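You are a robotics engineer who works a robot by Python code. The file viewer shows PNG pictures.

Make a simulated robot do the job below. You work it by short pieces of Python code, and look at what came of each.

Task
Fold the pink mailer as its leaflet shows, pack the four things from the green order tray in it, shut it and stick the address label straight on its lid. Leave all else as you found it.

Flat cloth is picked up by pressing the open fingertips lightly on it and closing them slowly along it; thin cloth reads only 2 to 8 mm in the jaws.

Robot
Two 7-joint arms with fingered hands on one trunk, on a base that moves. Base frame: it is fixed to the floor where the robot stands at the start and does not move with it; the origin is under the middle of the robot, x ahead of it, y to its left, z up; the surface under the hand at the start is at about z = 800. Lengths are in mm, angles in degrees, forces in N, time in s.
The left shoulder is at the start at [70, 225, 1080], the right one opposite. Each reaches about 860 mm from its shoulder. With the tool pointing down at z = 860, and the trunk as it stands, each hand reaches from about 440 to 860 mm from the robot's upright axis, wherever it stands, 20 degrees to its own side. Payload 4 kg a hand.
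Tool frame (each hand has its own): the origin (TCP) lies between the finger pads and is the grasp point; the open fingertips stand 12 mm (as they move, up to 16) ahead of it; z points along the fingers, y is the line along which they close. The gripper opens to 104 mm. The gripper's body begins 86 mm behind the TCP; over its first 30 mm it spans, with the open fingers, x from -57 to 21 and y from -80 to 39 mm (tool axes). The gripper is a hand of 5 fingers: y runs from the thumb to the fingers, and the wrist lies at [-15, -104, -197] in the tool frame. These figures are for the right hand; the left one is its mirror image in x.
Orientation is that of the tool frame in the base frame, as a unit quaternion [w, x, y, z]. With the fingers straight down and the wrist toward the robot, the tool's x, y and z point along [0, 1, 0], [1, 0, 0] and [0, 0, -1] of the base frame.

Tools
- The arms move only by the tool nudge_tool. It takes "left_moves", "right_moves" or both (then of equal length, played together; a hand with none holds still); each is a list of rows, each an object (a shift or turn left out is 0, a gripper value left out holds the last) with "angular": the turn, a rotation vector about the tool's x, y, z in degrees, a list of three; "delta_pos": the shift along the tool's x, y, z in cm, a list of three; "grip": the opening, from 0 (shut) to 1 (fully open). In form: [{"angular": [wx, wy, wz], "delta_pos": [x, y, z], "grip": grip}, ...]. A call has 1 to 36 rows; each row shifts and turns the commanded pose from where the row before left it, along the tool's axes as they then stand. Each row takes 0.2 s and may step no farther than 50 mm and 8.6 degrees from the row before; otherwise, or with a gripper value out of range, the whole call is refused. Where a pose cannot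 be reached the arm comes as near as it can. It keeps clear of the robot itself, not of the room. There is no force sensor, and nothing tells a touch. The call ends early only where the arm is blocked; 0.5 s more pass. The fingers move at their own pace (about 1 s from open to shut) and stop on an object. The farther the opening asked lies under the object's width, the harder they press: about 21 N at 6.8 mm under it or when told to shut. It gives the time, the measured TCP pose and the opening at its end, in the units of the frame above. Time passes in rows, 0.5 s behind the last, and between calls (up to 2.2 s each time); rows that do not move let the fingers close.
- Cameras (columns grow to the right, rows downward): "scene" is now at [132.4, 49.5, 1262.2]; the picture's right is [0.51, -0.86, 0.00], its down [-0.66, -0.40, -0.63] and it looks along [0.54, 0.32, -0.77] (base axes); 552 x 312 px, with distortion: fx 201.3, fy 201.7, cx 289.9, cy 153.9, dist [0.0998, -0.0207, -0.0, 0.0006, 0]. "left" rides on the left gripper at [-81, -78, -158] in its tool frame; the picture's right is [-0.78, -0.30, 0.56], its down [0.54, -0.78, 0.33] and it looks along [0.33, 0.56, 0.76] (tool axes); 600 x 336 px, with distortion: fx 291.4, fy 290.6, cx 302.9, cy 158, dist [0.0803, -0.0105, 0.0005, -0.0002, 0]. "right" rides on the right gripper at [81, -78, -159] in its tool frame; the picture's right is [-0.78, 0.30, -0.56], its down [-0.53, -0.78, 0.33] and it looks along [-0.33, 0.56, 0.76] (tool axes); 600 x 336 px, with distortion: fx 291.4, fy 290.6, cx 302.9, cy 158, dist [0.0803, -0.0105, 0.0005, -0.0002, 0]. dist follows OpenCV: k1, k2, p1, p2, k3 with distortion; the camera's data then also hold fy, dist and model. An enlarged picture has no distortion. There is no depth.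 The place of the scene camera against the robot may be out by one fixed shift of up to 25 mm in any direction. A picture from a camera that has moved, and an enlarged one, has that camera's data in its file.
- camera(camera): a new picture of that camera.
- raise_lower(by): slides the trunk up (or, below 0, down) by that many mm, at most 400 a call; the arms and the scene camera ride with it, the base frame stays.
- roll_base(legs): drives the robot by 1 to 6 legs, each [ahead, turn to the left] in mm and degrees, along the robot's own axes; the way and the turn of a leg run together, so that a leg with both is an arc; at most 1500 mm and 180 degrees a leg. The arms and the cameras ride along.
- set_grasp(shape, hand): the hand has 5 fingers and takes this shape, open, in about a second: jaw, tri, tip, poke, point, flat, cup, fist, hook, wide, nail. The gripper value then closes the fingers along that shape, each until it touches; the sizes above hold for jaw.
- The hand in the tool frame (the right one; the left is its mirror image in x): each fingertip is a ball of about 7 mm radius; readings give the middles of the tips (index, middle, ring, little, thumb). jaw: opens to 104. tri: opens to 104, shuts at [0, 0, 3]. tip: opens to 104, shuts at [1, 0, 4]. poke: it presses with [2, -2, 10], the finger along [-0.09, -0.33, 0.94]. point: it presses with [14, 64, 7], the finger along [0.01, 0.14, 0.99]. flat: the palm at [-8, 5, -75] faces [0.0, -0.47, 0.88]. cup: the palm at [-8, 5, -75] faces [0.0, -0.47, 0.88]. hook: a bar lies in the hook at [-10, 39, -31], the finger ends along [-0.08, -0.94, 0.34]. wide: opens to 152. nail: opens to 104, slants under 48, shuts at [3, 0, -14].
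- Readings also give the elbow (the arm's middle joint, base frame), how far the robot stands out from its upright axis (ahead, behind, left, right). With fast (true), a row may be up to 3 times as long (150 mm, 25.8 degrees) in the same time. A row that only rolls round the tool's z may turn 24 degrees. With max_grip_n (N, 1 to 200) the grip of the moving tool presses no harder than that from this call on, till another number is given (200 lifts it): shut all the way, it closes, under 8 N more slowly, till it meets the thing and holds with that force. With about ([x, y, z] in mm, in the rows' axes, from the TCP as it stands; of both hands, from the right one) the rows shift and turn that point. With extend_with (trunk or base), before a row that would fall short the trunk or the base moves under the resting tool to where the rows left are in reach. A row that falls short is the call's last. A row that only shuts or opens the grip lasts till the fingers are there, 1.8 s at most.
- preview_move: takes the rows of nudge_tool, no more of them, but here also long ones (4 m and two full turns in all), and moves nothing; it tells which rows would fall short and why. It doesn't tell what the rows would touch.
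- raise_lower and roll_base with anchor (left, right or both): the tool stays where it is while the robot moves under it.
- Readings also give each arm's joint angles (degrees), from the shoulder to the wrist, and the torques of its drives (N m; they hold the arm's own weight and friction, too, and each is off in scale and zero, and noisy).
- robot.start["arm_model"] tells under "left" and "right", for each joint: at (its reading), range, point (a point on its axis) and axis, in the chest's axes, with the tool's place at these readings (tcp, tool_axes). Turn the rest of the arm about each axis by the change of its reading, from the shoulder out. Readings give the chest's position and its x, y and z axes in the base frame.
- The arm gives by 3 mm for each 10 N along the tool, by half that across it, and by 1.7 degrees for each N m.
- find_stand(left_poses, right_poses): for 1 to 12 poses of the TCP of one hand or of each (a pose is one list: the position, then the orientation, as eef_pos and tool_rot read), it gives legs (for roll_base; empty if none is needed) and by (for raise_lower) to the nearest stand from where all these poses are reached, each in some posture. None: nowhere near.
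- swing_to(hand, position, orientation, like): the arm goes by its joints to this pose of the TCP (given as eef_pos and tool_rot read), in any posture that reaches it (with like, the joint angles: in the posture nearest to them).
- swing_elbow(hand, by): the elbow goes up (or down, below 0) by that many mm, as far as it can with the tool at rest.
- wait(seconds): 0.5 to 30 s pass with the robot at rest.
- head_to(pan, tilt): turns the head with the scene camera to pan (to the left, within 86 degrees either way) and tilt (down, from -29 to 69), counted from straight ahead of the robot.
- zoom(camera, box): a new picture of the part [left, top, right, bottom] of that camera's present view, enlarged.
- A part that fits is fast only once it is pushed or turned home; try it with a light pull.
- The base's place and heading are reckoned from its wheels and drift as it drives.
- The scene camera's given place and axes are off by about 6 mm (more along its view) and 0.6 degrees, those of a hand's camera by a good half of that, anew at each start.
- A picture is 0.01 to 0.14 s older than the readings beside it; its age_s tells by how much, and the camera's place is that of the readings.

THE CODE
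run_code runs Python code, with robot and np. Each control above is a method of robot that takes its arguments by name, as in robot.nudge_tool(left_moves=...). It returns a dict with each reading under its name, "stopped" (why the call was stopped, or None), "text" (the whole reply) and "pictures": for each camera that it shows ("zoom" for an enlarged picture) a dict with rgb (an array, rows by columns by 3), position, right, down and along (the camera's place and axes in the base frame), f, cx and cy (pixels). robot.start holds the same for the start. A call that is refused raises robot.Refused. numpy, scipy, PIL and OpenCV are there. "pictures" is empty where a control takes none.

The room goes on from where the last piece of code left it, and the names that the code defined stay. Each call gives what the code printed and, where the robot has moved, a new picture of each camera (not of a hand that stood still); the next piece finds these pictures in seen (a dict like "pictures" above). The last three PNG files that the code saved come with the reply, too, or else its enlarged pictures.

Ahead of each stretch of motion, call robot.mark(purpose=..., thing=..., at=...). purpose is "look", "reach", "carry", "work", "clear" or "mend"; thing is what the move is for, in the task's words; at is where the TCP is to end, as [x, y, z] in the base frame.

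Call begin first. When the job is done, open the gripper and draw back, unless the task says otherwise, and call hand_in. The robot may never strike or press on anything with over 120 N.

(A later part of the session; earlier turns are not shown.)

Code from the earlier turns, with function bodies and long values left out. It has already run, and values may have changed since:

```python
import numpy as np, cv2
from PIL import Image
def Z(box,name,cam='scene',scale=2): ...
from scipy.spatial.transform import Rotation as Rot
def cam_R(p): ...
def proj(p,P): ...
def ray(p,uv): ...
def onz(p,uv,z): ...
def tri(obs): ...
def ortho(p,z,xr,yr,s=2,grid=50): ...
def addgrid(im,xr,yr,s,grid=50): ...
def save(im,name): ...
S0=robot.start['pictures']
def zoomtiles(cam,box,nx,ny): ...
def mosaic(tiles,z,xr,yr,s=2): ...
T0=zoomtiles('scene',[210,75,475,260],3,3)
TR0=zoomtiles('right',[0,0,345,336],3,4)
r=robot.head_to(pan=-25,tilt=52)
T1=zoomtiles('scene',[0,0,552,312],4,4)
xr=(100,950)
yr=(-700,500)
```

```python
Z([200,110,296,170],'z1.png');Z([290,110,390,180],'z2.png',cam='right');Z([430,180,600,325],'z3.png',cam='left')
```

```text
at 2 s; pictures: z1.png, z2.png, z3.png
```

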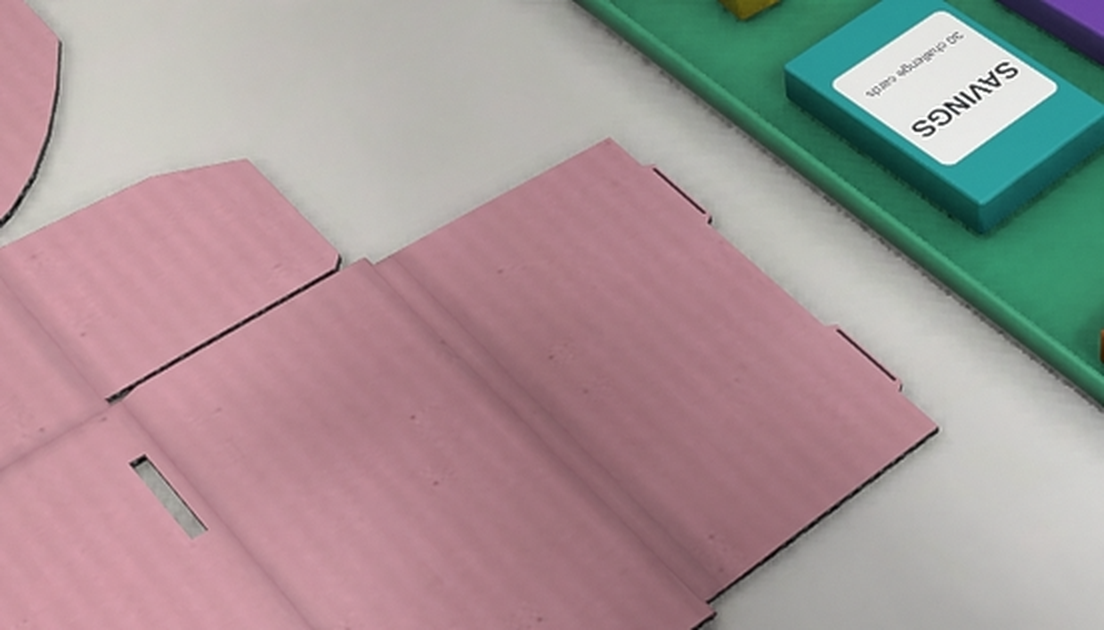

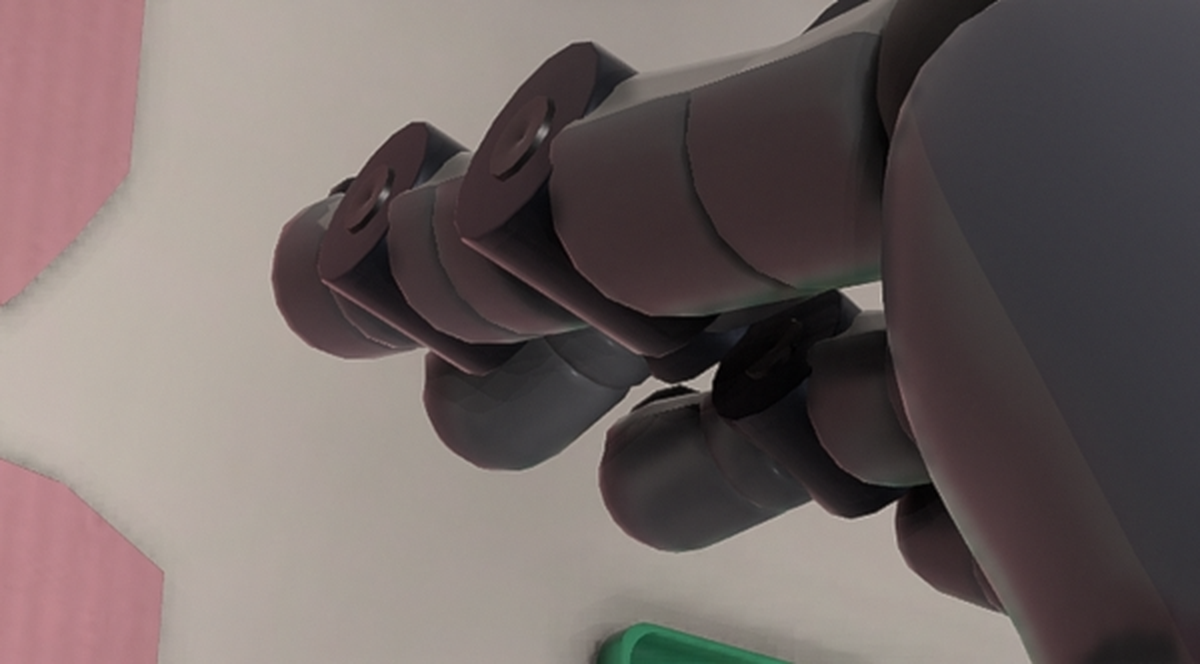

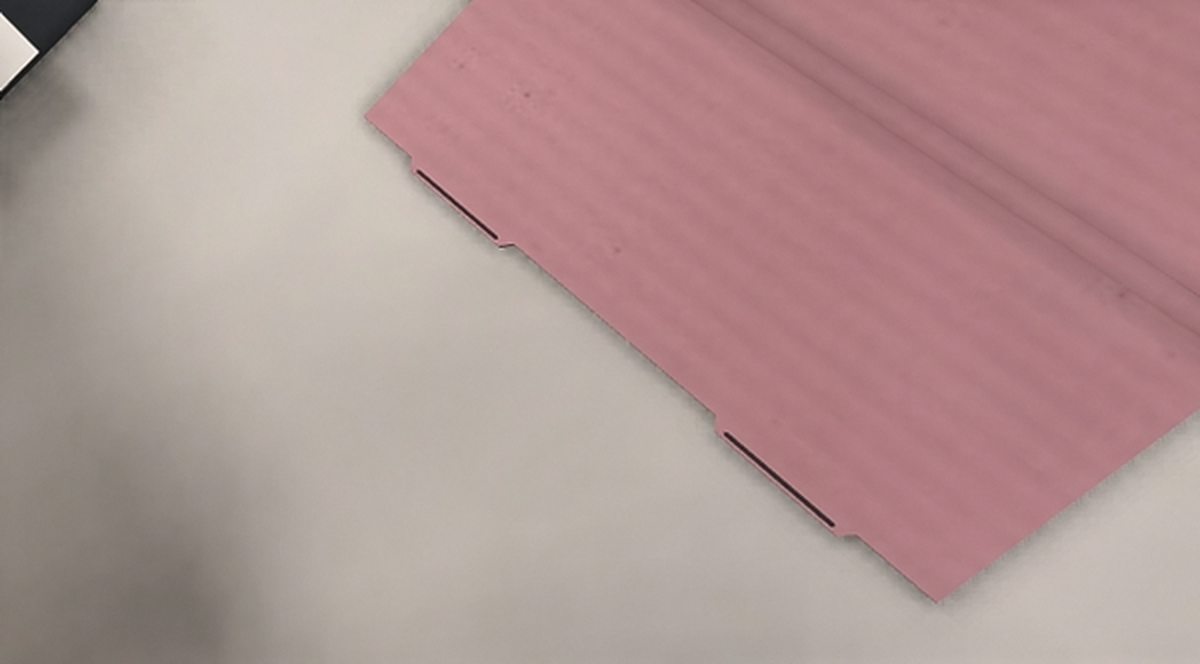

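```python
from scipy.optimize import least_squares
AM=robot.start['arm_model']
def q2R(q): return Rot.from_quat([q[1],q[2],q[3],q[0]]).as_matrix()
def R2q(R):
    q=Rot.from_matrix(R).as_quat(); return [float(q[3]),float(q[0]),float(q[1]),float(q[2])]
def rv(axis,deg):
    a=np.asarray(axis,float); a=a/np.linalg.norm(a); t=np.radians(deg)
    K=np.array([[0,-a[2],a[1]],[a[2],0,-a[0]],[-a[1],a[0],0]]); return np.eye(3)+np.sin(t)*K+(1-np.cos(t))*K@K
def fk(h,q,full=False):
    m=AM[h]; R=np.eye(3); t=np.zeros(3); pts=[]
    for i in range(7):
        p=np.array(m['point'][i]); pts.append(R@p+t)
        Ri=rv(m['axis'][i],q[i]-m['at'][i]); t=R@(p-Ri@p)+t; R=R@Ri
    P=R@np.array(m['tcp'])+t; Rt=R@np.array(m['tool_axes']).T
    return (P,Rt,pts) if full else (P,Rt)
def ik(h,P,R,q0,margin=3):
    rg=np.array(AM[h]['range']); q0=np.clip(q0,rg[:,0]+margin+.1,rg[:,1]-margin-.1)
    def f(q):
        p,r=fk(h,q); return np.r_[p-P,Rot.from_matrix(r@R.T).as_rotvec()*200,(q-q0)*0.01]
    s=least_squares(f,q0,bounds=(rg[:,0]+margin,rg[:,1]-margin),max_nfev=60)
    return s.x,np.linalg.norm(s.fun[:6])
RD=np.array([[0,1,0],[1,0,0],[0,0,-1.]]).T
def ori(yaw=0,pitch=0,roll=0):
    # pitch>0: fingers point ahead (wrist low); roll about heading axis; yaw about vertical
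    return rv([0,0,1],yaw)@rv([1,0,0],roll)@rv([0,1,0],-pitch)@RD
np.set_printoptions(precision=1,suppress=True,linewidth=160)
qL=np.array(AM['left']['at']);qR=np.array(AM['right']['at'])
qRn=np.array([-10,60,52,114,87,-96,18.])
for nm,uv in [('leaflet br',(187,108)),('leaflet bl',(36,120)),('stand',(195,78))]: print(nm,onz(S0['scene'],uv,800))
print(fk('right',qL),fk('left',qL))
def scan(h,P,R,n=25,seed=0):
    rs=np.random.RandomState(seed); rg=np.array(AM[h]['range']); out=[]
    for i in range(n):
        q,e=ik(h,np.array(P,float),R,rs.uniform(rg[:,0],rg[:,1]))
        if e<1: out.append(q)
    return out
for P,R in [((440,-60,-265),ori(0,35)),((600,0,-265),ori(0,0)),((800,-220,-265),ori(70,35))]:
    print(P)
    for q in scan('right',P,R,12): print('  ',q,fk('right',q,True)[2][3])
```

```text
leaflet br [449.5 662.1 800. ]
leaflet bl [169.1 987.7 800. ]
stand [601.2 783.4 800. ]
(array([ 398.2, -462.3,  -19.3]), array([[-0.,  1.,  0.],
       [ 1.,  0., -0.],
       [-0.,  0., -1.]])) (array([398.4, 462. , -19.1]), array([[ 0.,  1.,  0.],
       [ 1., -0.,  0.],
       [ 0.,  0., -1.]]))
(440, -60, -265)
   [-17.1  -7.  -32.7 135.4 -41.6 -54.6  20.7] [  -9.8 -174.  -316.9]
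   [  59.5   30.3 -102.3  135.4  -19.3 -107.1   95.2] [ 321.6 -375.  -153.4]
   [ -0.1  13.5 -46.9 135.4 -42.3 -73.7  43.9] [  82.9 -288.2 -324.4]
   [-22.3 -15.6 -28.8 135.4 -38.6 -47.8  10.4] [ -33.4 -127.1 -298.5]
   [ 15.1  24.1 -60.7 135.4 -38.5 -86.   58.4] [ 159.5 -344.1 -295.3]
   [ 18.2  25.6 -63.6 135.4 -37.5 -88.1  61.1] [ 173.8 -351.7 -287.3]
(600, 0, -265)
   [  81.4   17.5  -90.6   90.4 -134.4   77.5 -101.8] [ 387.  -305.4  -48.3]
   [ 101.2   12.8 -116.8   90.3   60.6  -60.7   91.6] [ 391.2 -281.    54.2]
   [  90.3   16.5 -102.2   90.4 -127.6   70.6  -95.6] [ 391.8 -300.5   -2.7]
   [ 51.9   7.1 -50.7  90.3  16.  -94.4  50.4] [ 337.  -250.8 -193.2]
   [ 33.9 -20.  -17.1  90.4 -20.1 -93.1  15.9] [ 257.6 -106.7 -245.1]
   [  67.7   15.6  -72.6   90.4 -146.1   86.5 -112.7] [ 371.1 -295.3 -117. ]
   [ 35.1 -16.8 -20.3  90.4 -16.4 -94.3  19.4] [ 265.7 -123.4 -246.3]
   [  54.2    8.8  -53.9   90.4 -161.    93.5 -126.8] [ 343.1 -260.  -182.9]
   [ 49.3   4.8 -46.7  90.4  12.3 -95.3  46.8] [ 329.  -238.5 -204.9]
(800, -220, -265)
at 2 s; pictures: none, as the robot has not moved
```

```python
robot.mark(purpose='reach',thing='pink mailer')
r=robot.roll_base(legs=[[0,17],[-110,0]])
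print(r['stopped'])
r=robot.head_to(pan=0,tilt=48)
print(r['text'])
```

```text
None
time: 5.4
left_eef_pos: [140.2, 526.9, 1060.2]
left_tool_rot: [0.0, 0.596, 0.803, 0.0]
left_gripper_width: 103.7
left_shape: jaw
left_fingertips: [[-5.3, 58.4, 2.6], [11.1, 58.5, 4.0], [27.7, 59.9, -0.9], [42.3, 56.7, -19.6], [0.4, -59.3, 2.0]]
left_joint angles: [-10.1, 82.2, 52.5, 114.2, 87.3, -96.9, 18.1]
left_joint torques: [5.21, 12.11, 5.2, -0.52, -0.28, 0.78, 0.22]
left_elbow: [-192.0, 519.6, 1048.7]
right_eef_pos: [293.1, 158.1, 1088.9]
right_tool_rot: [0.0, 0.594, 0.804, 0.0]
right_gripper_width: 103.7
right_shape: jaw
right_fingertips: [[6.3, 58.4, 2.9], [-11.7, 59.0, 3.7], [-28.0, 59.4, -0.1], [-43.0, 56.8, -19.0], [-0.3, -59.3, 1.7]]
right_joint angles: [119.2, 9.0, -80.7, 102.4, -95.9, 99.5, -87.7]
right_joint torques: [14.11, 0.99, 7.83, -3.45, -0.81, -0.08, -0.16]
right_elbow: [310.8, -174.8, 1239.0]
trunk travel left (down, up): [-575.0, 365.0]
robot x, y, heading: [-105.2, -32.1, 17.1]
stands out: [513.0, 270.0, 618.0, 314.0]
chest position: [-104.7, -32.2, 1078.3]
chest axes: [[0.9565, 0.2918, -0.0002], [-0.2918, 0.9565, -0.0002], [0.0001, 0.0003, 1.0]]
head pan, tilt: [0.0, 47.9]
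at 5 s; pictures: scene, right, left
```

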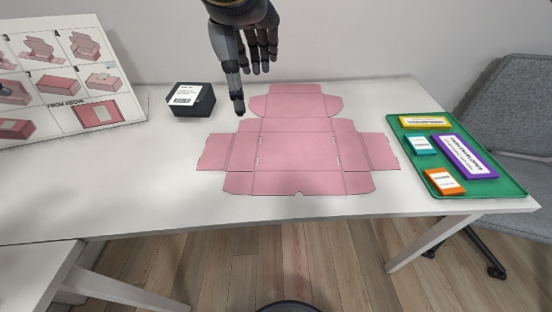

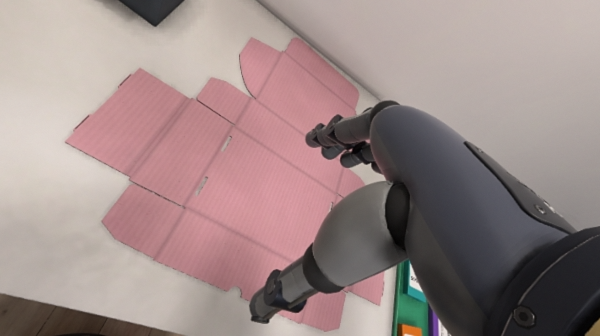

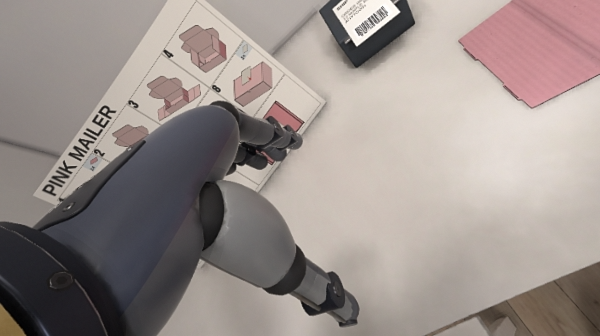

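```python
RW=rv([0,0,1],np.degrees(np.arctan2(0.2918,0.9565))); OW=np.array([-104.7,-32.2,0])
def toW(P): return (np.asarray(P,float)-OW)@RW
def toB(P): return RW@np.asarray(P,float)+OW
def pW(p):
    q=dict(p); q['position']=toW(p['position'])
    for k in('right','down','along'): q[k]=np.asarray(p[k])@RW
    return q
def cam(c): return pW(robot.camera(camera=c)['pictures'][c])
def tiles(c,box,nx,ny): return [pW(t) for t in zoomtiles(c,box,nx,ny)]
LAST=r
def pose(h,r=None):
    r=r or LAST
    return toW(r[h+'_eef_pos']),RW.T@q2R(r[h+'_tool_rot'])
def tips(h,r=None):
    r=r or LAST
    P,R=pose(h,r); return np.array(r[h+'_fingertips'])@R.T+P
T2=tiles('scene',[150,70,540,215],5,3); S2=cam('scene')
R2=cam('right'); L2=cam('left')
TR2=tiles('right',[55,30,385,336],3,5)
xr=(370,1000);yr=(-350,320)
save(addgrid(mosaic(T2,800,xr,yr,2),xr,yr,2),'o1.png')
save(addgrid(mosaic(TR2,800,xr,yr,2),xr,yr,2),'o2.png')
Z([40,15,140,100],'z1.png')
print(pose('right'),pose('left'))
```

```text
(array([ 436. ,   65.9, 1088.9]), array([[-0.,  1.,  0.],
       [ 1.,  0.,  0.],
       [ 0.,  0., -1.]])) (array([ 397.4,  463.3, 1060.2]), array([[ 0.,  1.,  0.],
       [ 1., -0.,  0.],
       [ 0.,  0., -1.]]))
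at 5 s; pictures: o1.png, o2.png, z1.png
```

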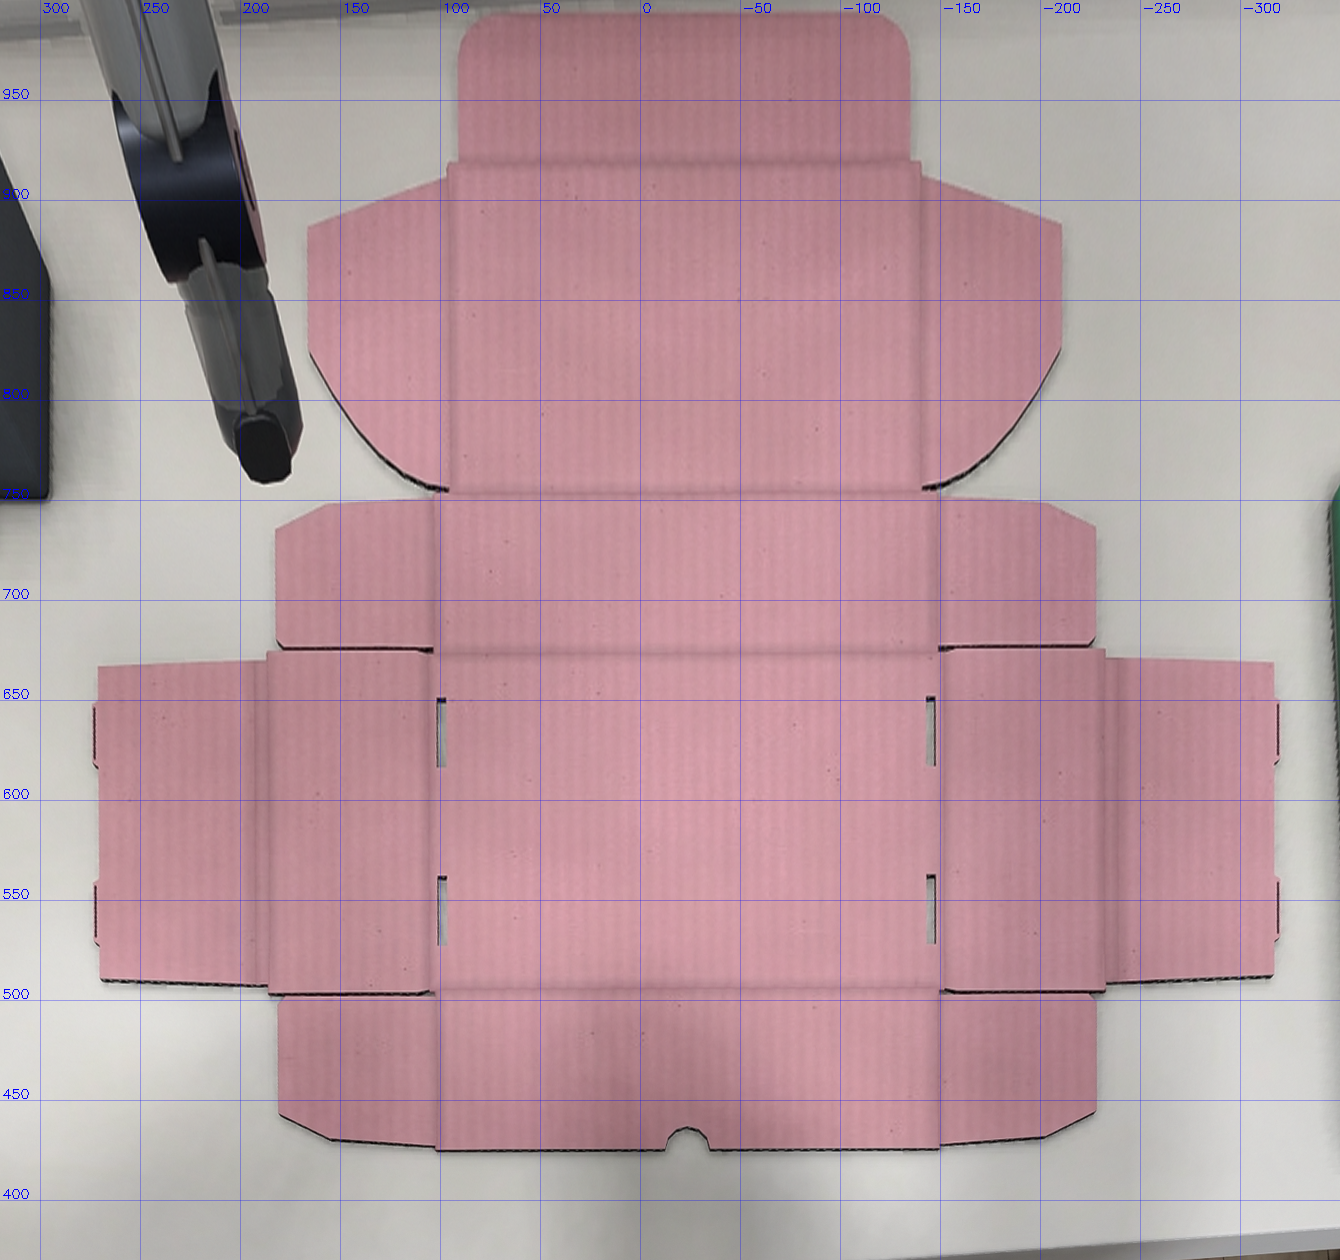

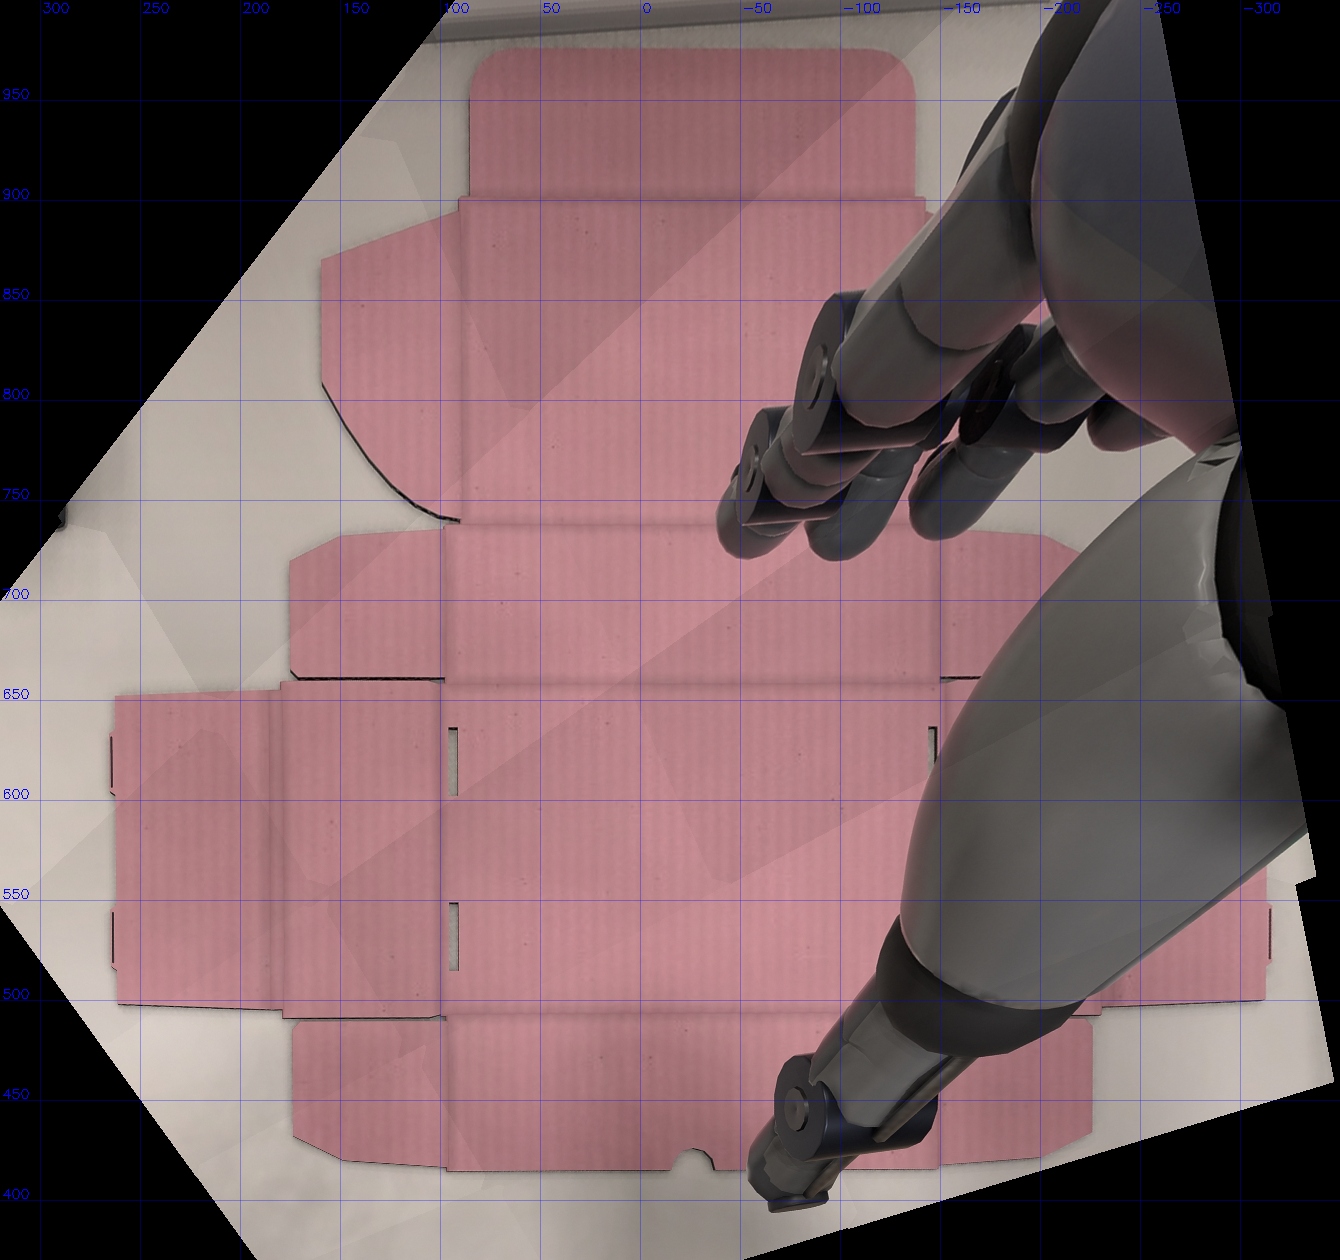

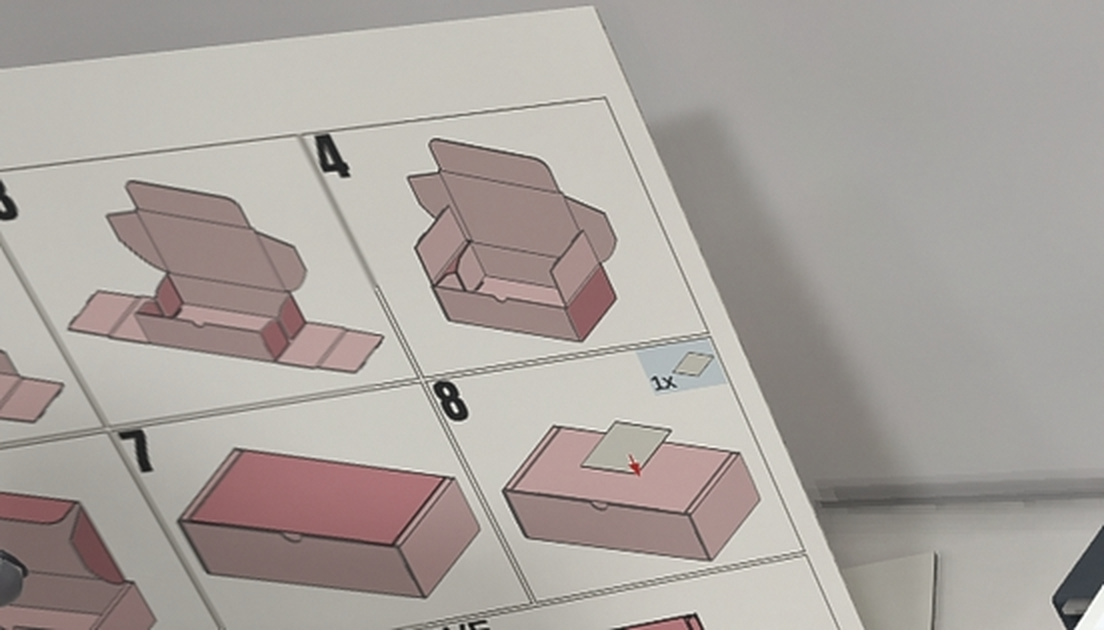

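```python
def chest(r=None):
    r=r or LAST; return toW(r['chest position'])
def wrist_of(h,P,R): return P+R@np.array([-15 if h=='right' else 15,-104,-197.])
def branches(h,P,R,cz=1078.3):
    sols=scan(h,np.array(P,float)-[0,0,cz],R,30)
    rg=np.array(AM[h]['range'])
    for sgn in(1,-1):
        ss=[q for q in sols if np.sign(q[5])==sgn]
        if not ss: print('   ',sgn,'none'); continue
        m=[np.min(np.minimum(q-rg[:,0],rg[:,1]-q)) for q in ss]; q=ss[int(np.argmax(m))]
        print('   ',sgn,len(ss),q,'elbow',fk(h,q,True)[2][3]+[0,0,cz])
for P,a in [((430,-70,815),(0,35)),((430,-70,815),(30,35)),((520,-70,870),(20,0)),((760,-180,815),(45,35)),((760,-180,815),(90,30)),((576,-300,815),(90,35)),((510,-280,815),(0,35)),((576,-130,850),(90,0)),((700,-450,830),(0,0)),((560,-470,830),(90,0)),((576,-26,830),(0,0))]:
    print(P,a); branches('right',P,ori(*a))
```

```text
(430, -70, 815) (0, 35)
    1 4 [  -0.4   16.6  -47.9  137.8  137.8   75.1 -134.5] elbow [  80.8 -305.3  757.6]
    -1 11 [  56.8   32.4 -101.1  137.8  -21.9 -107.3   93.2] elbow [ 309.7 -385.7  916.8]
(430, -70, 815) (30, 35)
    1 2 [  66.9   54.7 -107.9  139.9  156.7   59.4  -86.7] elbow [ 257.1 -483.6  991.8]
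    -1 12 [-12.6  10.  -15.3 139.9  17.5 -53.4  -8.7] elbow [  17.3 -277.2  755.9]
(520, -70, 870) (20, 0)
    1 7 [  99.9   37.9 -103.6  116.2 -120.9   62.4 -111.4] elbow [ 338.8 -412.9 1120.3]
    -1 9 [ 88.2  39.  -90.  116.1  55.9 -70.6  62.9] elbow [ 338.6 -417.6 1069.9]
(760, -180, 815) (45, 35)
    1 12 [ 55.1  28.2 -41.8  52.  -72.8  39.8 116.1] elbow [ 322.  -369.6  920.6]
    -1 13 [ 53.8  26.9 -37.5  52.  103.  -41.6 -63.2] elbow [ 321.3 -363.6  914.2]
(760, -180, 815) (90, 30)
    1 none
    -1 none
(576, -300, 815) (90, 35)
    1 7 [ 75.1  47.3 -95.8  42.9 -13.1  88.6  70.7] elbow [ 299.8 -454.2 1014.9]
    -1 8 [  90.    41.8 -138.5   42.9 -161.   -89.3 -122.1] elbow [ 324.7 -435.3 1063.5]
(510, -280, 815) (0, 35)
    1 4 [ 58.2  75.8 -92.2 131.7 161.   57.5 -79. ] elbow [ 154.5 -540.4 1024.8]
    -1 12 [ -8.7  18.3   6.  131.7  11.4 -51.1  10. ] elbow [  42.1 -331.   766.2]
(576, -130, 850) (90, 0)
    1 4 [ 88.8  38.6 -93.7  78.1 -58.8  63.6 120.9] elbow [ 340.1 -415.7 1071.5]
    -1 5 [ 89.5  38.6 -94.8  78.1 122.  -63.1 -59.5] elbow [ 340.2 -415.5 1074.2]
(700, -450, 830) (0, 0)
    1 9 [ 92.6  -2.3 106.   57.6 113.6  59.1 113.1] elbow [ 400.3 -231.3 1087.7]
    -1 11 [ 84.4  52.3 -89.8  57.6  85.  -47.7   7.2] elbow [ 286.6 -474.  1056.9]
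(560, -470, 830) (90, 0)
    1 10 [  91.4   52.8 -108.3   39.3  -40.5   90.7   72. ] elbow [ 284.5 -476.8 1077.1]
    -1 5 [  95.1   18.2  118.6   39.3  -94.9 -105.2 -142.5] elbow [ 377.6 -344.8 1096.3]
(576, -26, 830) (0, 0)
    1 9 [  93.9   22.  -103.8   99.3 -126.4   71.9  -92.8] elbow [ 382.7 -330.9 1095. ]
    -1 10 [ 82.8  23.3 -90.   99.3  46.6 -80.3  79.9] elbow [ 378.5 -337.2 1039.1]
at 5 s; pictures: none, as the robot has not moved
```

```python
from scipy.spatial.transform import Slerp
CMD={h:list(pose(h))+[1.0] for h in('left','right')}
for h in CMD: CMD[h][1]=RD.copy()
def ang(R1,R2): return np.degrees(np.linalg.norm(Rot.from_matrix(R1.T@R2).as_rotvec()))
def lerpR(R1,R2,t): return R1@Rot.from_rotvec(t*Rot.from_matrix(R1.T@R2).as_rotvec()).as_matrix()
def plan(wps,step=35,astep=7):
    """wps: list of dict(left=(P,R,g),right=(P,R,g),n=,step=,ease=); None keeps the last"""
    cur={h:list(CMD[h]) for h in CMD}; hs=[h for h in CMD if any(h in w for w in wps)]
    out={h:[] for h in hs}
    for w in wps:
        tg={}
        for h in hs:
            t=list(w.get(h,(None,None,None)))+[None]*3
            tg[h]=[cur[h][0] if t[0] is None else np.array(t[0],float),cur[h][1] if t[1] is None else t[1],cur[h][2] if t[2] is None else t[2]]
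        need=max(max(np.linalg.norm(tg[h][0]-cur[h][0])/w.get('step',step),ang(tg[h][1],cur[h][1])/w.get('astep',astep)) for h in hs)
        ease=w.get('ease',False)
        n=max(1,int(np.ceil(need*(1.3 if ease else 1)-1e-6)),w.get('n',1))
        for i in range(1,n+1):
            t=i/n
            if ease: t=0.45*t+0.55*(3*t*t-2*t**3)
            for h in hs: out[h].append((cur[h][0]+(tg[h][0]-cur[h][0])*t,lerpR(cur[h][1],tg[h][1],t),cur[h][2]+(tg[h][2]-cur[h][2])*t))
        cur.update(tg)
    return out
def torows(h,seq,start=None):
    P,R,g=start or CMD[h]; rows=[]
    for P2,R2_,g2 in seq:
        rows.append({'delta_pos':[float(v) for v in R.T@(P2-P)/10],'angular':[float(v) for v in np.degrees(Rot.from_matrix(R.T@R2_).as_rotvec())],'grip':float(np.clip(g2,0,1))})
        P,R=P2,R2_
    return rows
def preview(wps,**k):
    pl=plan(wps,**k); n=len(next(iter(pl.values())))
    kk=int(np.ceil(n/36)); idx=list(range(kk-1,n,kk))
    if idx[-1]!=n-1: idx.append(n-1)
    idx=idx[-36:]
    r=robot.preview_move(**{h+'_moves':torows(h,[pl[h][i] for i in idx]) for h in pl})
    print(n,'rows;',r['text'][:900])
def report(hs=('left','right')):
    for h in hs:
        P,R=pose(h); print(h,'P',P,'err',P-CMD[h][0],'rot err',np.degrees(Rot.from_matrix(R@CMD[h][1].T).as_rotvec()),'w',LAST[h+'_gripper_width'],'q',np.array(LAST[h+'_joint angles']))
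    print('t',LAST['time'],'chest',chest(),'stopped',LAST['stopped'])
def go(wps,quiet=False,kw=None,**k):
    global LAST
    pl=plan(wps,**k); n=len(next(iter(pl.values())))
    for a in range(0,n,36):
        args={h+'_moves':torows(h,pl[h][a:a+36]) for h in pl}
        LAST=robot.nudge_tool(**args,**(kw or {}))
        for h in pl: CMD[h]=list(pl[h][min(n,a+36)-1])
        if LAST['stopped']:
            print('STOPPED',LAST['stopped']); print(LAST['text']); report(); raise RuntimeError('stopped')
    if not quiet: report(tuple(pl))
    return LAST
def mark(purpose,thing,at=None):
    if at is None: robot.mark(purpose=purpose,thing=thing)
    else: robot.mark(purpose=purpose,thing=thing,at=[float(round(v,1)) for v in toB(at)])
def shape(h,s):
    global LAST
    LAST=robot.set_grasp(shape=s,hand=h); CMD[h][2]=1.0
    print(h,s,LAST[h+'_fingertips'],LAST[h+'_gripper_width'])
mark('reach','front wall of the pink mailer',(410,55,850))
shape('left','nail')
wp=[dict(left=((400,60,880),ori(-15,30),0.42),right=((590,-55,835),ori(70,0),1.0),ease=True)]
preview(wp)
```

```text
left nail [[0.3, 57.5, 2.0], [8.5, -4.1, -41.4], [25.3, -7.9, -49.8], [35.4, -9.6, -55.6], [0.4, -59.3, 2.0]] 97.5
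17 rows; left hand would fall short: row 8, 9, 10, 11, 12, 13, 14, 15, 16, 17 (row 8: joint 4 at its end (1 is at the shoulder); short by 33.0 mm and 3.0 degrees; the last pose is in reach with the trunk moved by 100.0 mm; with extend_with the robot looks for a place from which the rows are in reach)
right hand would fall short: row 14, 15, 16, 17 (row 14: joint 7 at its end (1 is at the shoulder); short by 19.0 mm and 4.0 degrees; another posture of the arm reaches the last pose; with extend_with the robot looks for a place from which the rows are in reach)
left fingertips at the last pose, as now bent (base frame): [[312.0, 143.0, 908.0], [234.0, 150.0, 918.0], [228.0, 165.0, 922.0], [222.0, 177.0, 928.0], [210.0, 140.0, 849.0]]
right fingertips at the last pose, as now bent (base frame): [[473.0, 145.0, 833.0], [490.0, 145.0, 832.0], [507.0, 144.0, 836.0], [522.0, 141.0, 855.0], [473.0, 27.0,
at 7 s; pictures: scene, left
```

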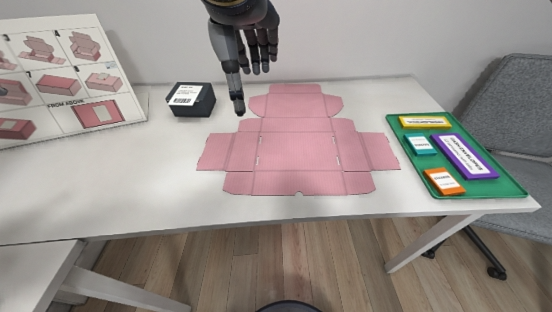

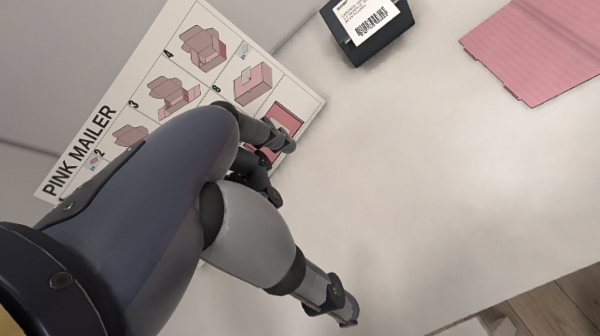

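```python
qr=np.array(LAST['right_joint angles'])
Pt=np.array([585,-55,900.]);Rt=ori(65,0)
for q0 in ([90,30,-90,90,95,-65,-20],[110,20,-110,90,95,-50,-20],[70,30,-70,90,80,-80,-20]):
    q,e=ik('right',Pt-chest(),Rt,np.array(q0,float)); print(q,e)
    for t in np.linspace(0,1,7): 
        p,R=fk('right',qr+(q-qr)*t); print('    ',p+chest())
```

```text
[ 89.1  33.9 -85.4  87.5  97.2 -57.9 -13.5] 0.00035260199741073844
     [ 436.5   64.2 1088.3]
     [ 347.7  140.2 1083.1]
     [ 342.2  192.2 1186.5]
     [ 473.   180.6 1266.7]
     [ 637.1  103.9 1206.3]
     [ 686.1    9.8 1036.2]
     [585. -55. 900.]
[ 101.7   33.  -104.1   87.5  110.4  -47.   -16.9] 0.0007866475434698287
     [ 436.5   64.2 1088.3]
     [ 346.9  127.8 1069.9]
     [ 336.1  184.9 1155.8]
     [ 459.   190.  1228.5]
     [ 620.7  120.8 1177.4]
     [ 675.5   17.6 1024.2]
     [585. -55. 900.]
[ 73.2  29.8 -61.3  87.5  82.3 -72.8 -13.6] 0.00024985712668496463
     [ 436.5   64.2 1088.3]
     [ 342.6  158.1 1100.7]
     [ 341.4  201.7 1230.1]
     [ 485.7  166.  1318.7]
     [ 656.9   79.2 1241.4]
     [ 698.5   -1.9 1048.2]
     [585. -55. 900.]
at 7 s; pictures: none, as the robot has not moved
```

```python
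def swing(h,P,R,like=None):
    global LAST
    k=dict(like=[float(v) for v in like]) if like is not None else {}
    LAST=robot.swing_to(hand=h,position=[float(v) for v in toB(P)],orientation=R2q(RW@R),**k)
    CMD[h][0]=np.array(P,float);CMD[h][1]=R; report((h,))
mark('reach','base of the pink mailer',Pt)
try:
    swing('right',Pt,Rt,[101.7,33,-104,87.5,110,-47,-17])
except robot.Refused as e: print('refused',e)
```

```text
right P [585.6 -54.  901.1] err [0.6 1.  1.1] rot err [0. 0. 0.] w 103.7 q [ 98.8  33.6 -99.5  87.6 106.9 -49.7 -15.6]
t 12.6 chest [  -0.6   -0.2 1077.2] stopped None
at 13 s; pictures: scene, right
```

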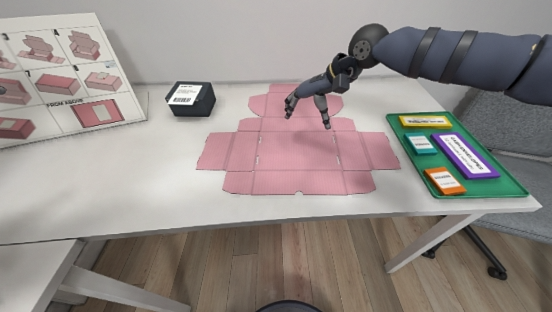

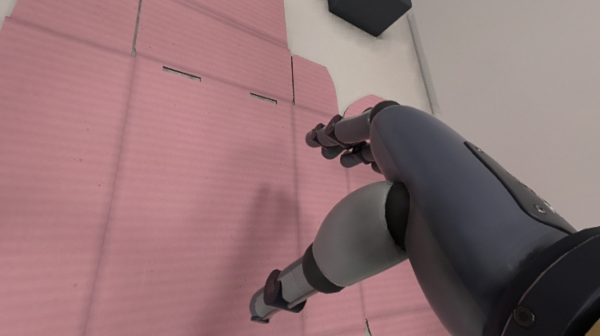

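```python
R3=cam('right'); TR3=tiles('right',[0,0,400,336],3,4)
S3=cam('scene')
xr=(470,750);yr=(-160,200)
a=addgrid(mosaic(TR3,800,xr,yr,3),xr,yr,3,20)
b=addgrid(mosaic(TR2,800,xr,yr,3),xr,yr,3,20)
save(a,'o1.png');save(b,'o2.png')
ZS3=pW(Z([275,15,395,135],'z1.png'))
print(R3['position'],R2['position'],S3['position'])
print(tips('right'))
print(proj(ZS3,tips('right'))*2)
print(proj(R3,tips('right')))
```

```text
[ 479.2  -92.  1057.2] [ 358.9  147.1 1248.2] [ 149.3    0.4 1264.7]
[[ 604.6    1.6  898.2]
 [ 621.1   -5.5  897.4]
 [ 636.1  -12.   901.2]
 [ 648.6  -20.7  920.1]
 [ 560.8 -107.9  899.4]]
[[309.7 553.3]
 [322.9 534.8]
 [334.8 512. ]
 [351.3 468.9]
 [530.1 607.4]]
[[315.6 138.8]
 [332.6 151.3]
 [351.  160.3]
 [381.9 165.3]
 [266.7 307.9]]
at 22 s; pictures: o1.png, o2.png, z1.png
```

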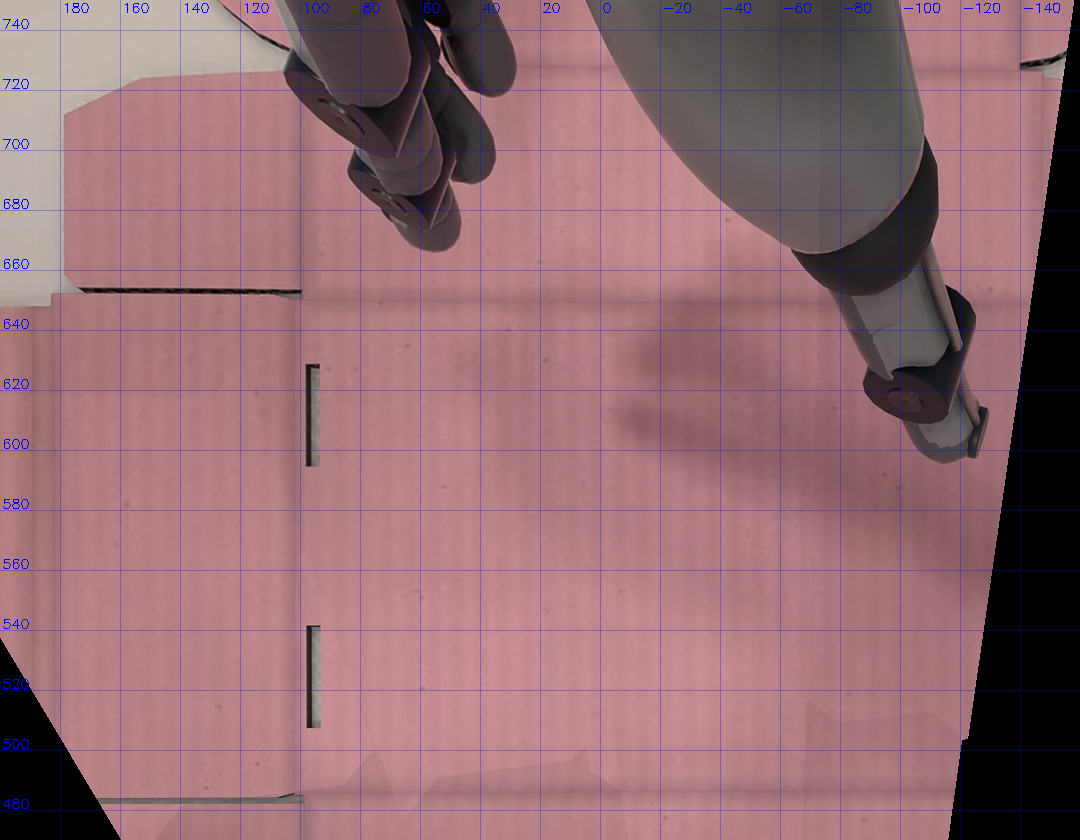

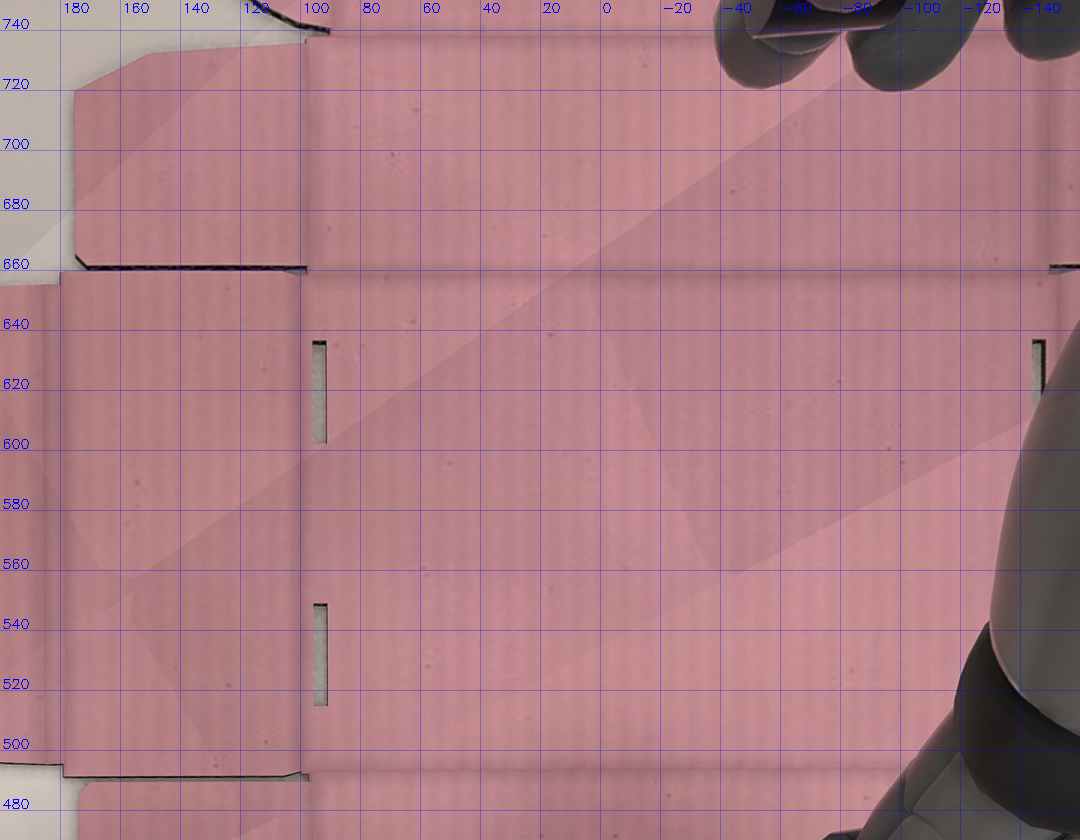

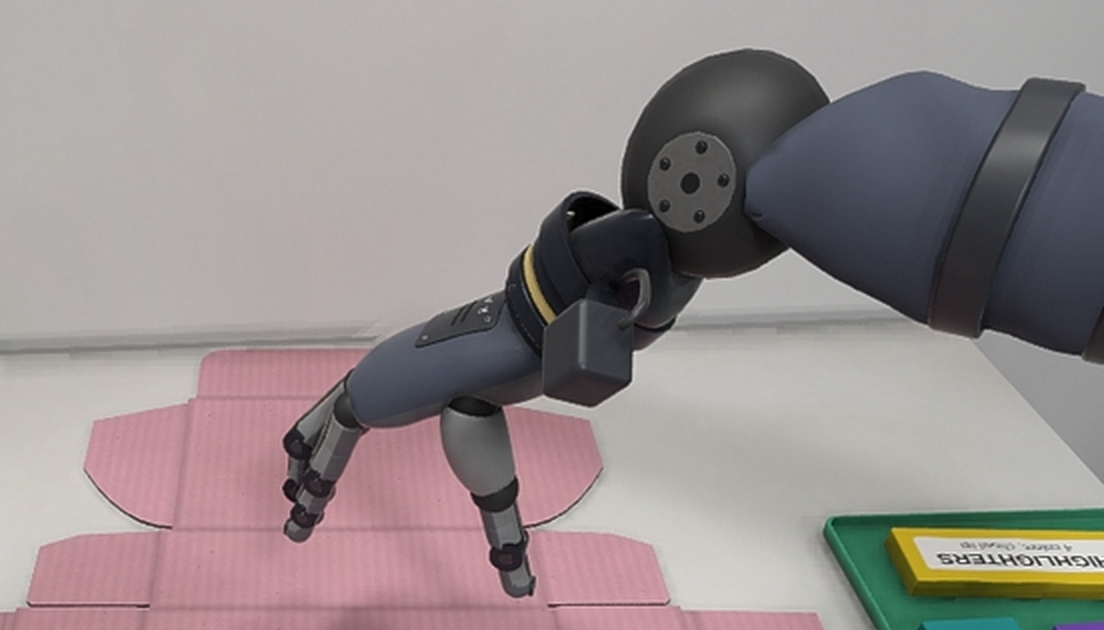

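```python
def zat(c,P,half,p=None):
    p=p or cam(c); u,v=proj(p,np.array(P,float)); W,H=(552,312) if c=='scene' else (600,336)
    hx=half;hy=half*H/W
    u=np.clip(u,hx,W-hx);v=np.clip(v,hy,H-hy)
    return pW(robot.zoom(camera=c,box=[int(u-hx),int(v-hy),int(u+hx),int(v+hy)])['pictures']['zoom'])
def overlay(p,balls=(),r=7,lines=(),scale=2,col=(0,255,0)):
    im=np.array(Image.fromarray(p['rgb']).resize((p['rgb'].shape[1]*scale,p['rgb'].shape[0]*scale),Image.LANCZOS))
    f=lambda uv:(uv+0.5)*scale-0.5
    for B in balls:
        B=np.array(B,float); d=B-p['position']; d/=np.linalg.norm(d); a=np.cross(d,[0.1,0.2,1]);a/=np.linalg.norm(a);b=np.cross(d,a)
        t=np.linspace(0,2*np.pi,40); uv=f(proj(p,B+r*(np.outer(np.cos(t),a)+np.outer(np.sin(t),b))))
        if np.abs(uv).max()<2e4: cv2.polylines(im,[np.int32(uv*16)],True,col,1,cv2.LINE_AA,4)
    for L in lines:
        L=np.array(L,float); L=np.concatenate([np.linspace(L[i],L[i+1],8) for i in range(len(L)-1)]); uv=f(proj(p,L))
        ok=np.abs(uv).max(1)<2e4
        if ok.sum()>1: cv2.polylines(im,[np.int32(uv[ok]*16)],False,(0,0,255),1,cv2.LINE_AA,4)
    return im
tp=tips('right')
ZA=zat('right',tp[4],50,R3); ZB=zat('right',tp[1],55,R3); ZC=zat('scene',(tp[0]+tp[4])/2,46,S3)
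save(overlay(ZA,tp),'z1.png');save(overlay(ZB,tp),'z2.png');save(overlay(ZC,tp),'z3.png')
for p in(ZA,ZB,ZC): print(proj(p,tp)*2+.5)
```

```text
[[ 1196.8 -1687.1]
 [ 1405.2 -1533.7]
 [ 1629.5 -1423.4]
 [ 2003.  -1361.8]
 [  608.5   348.8]]
[[ 427.   201.2]
 [ 609.2  335.2]
 [ 805.4  431.7]
 [1131.9  485.5]
 [ -87.4 1981.3]]
[[319.4 259.8]
 [348.7 218.9]
 [375.1 168.3]
 [411.4  73.3]
 [806.4 379.1]]
at 25 s; pictures: z1.png, z2.png, z3.png
```

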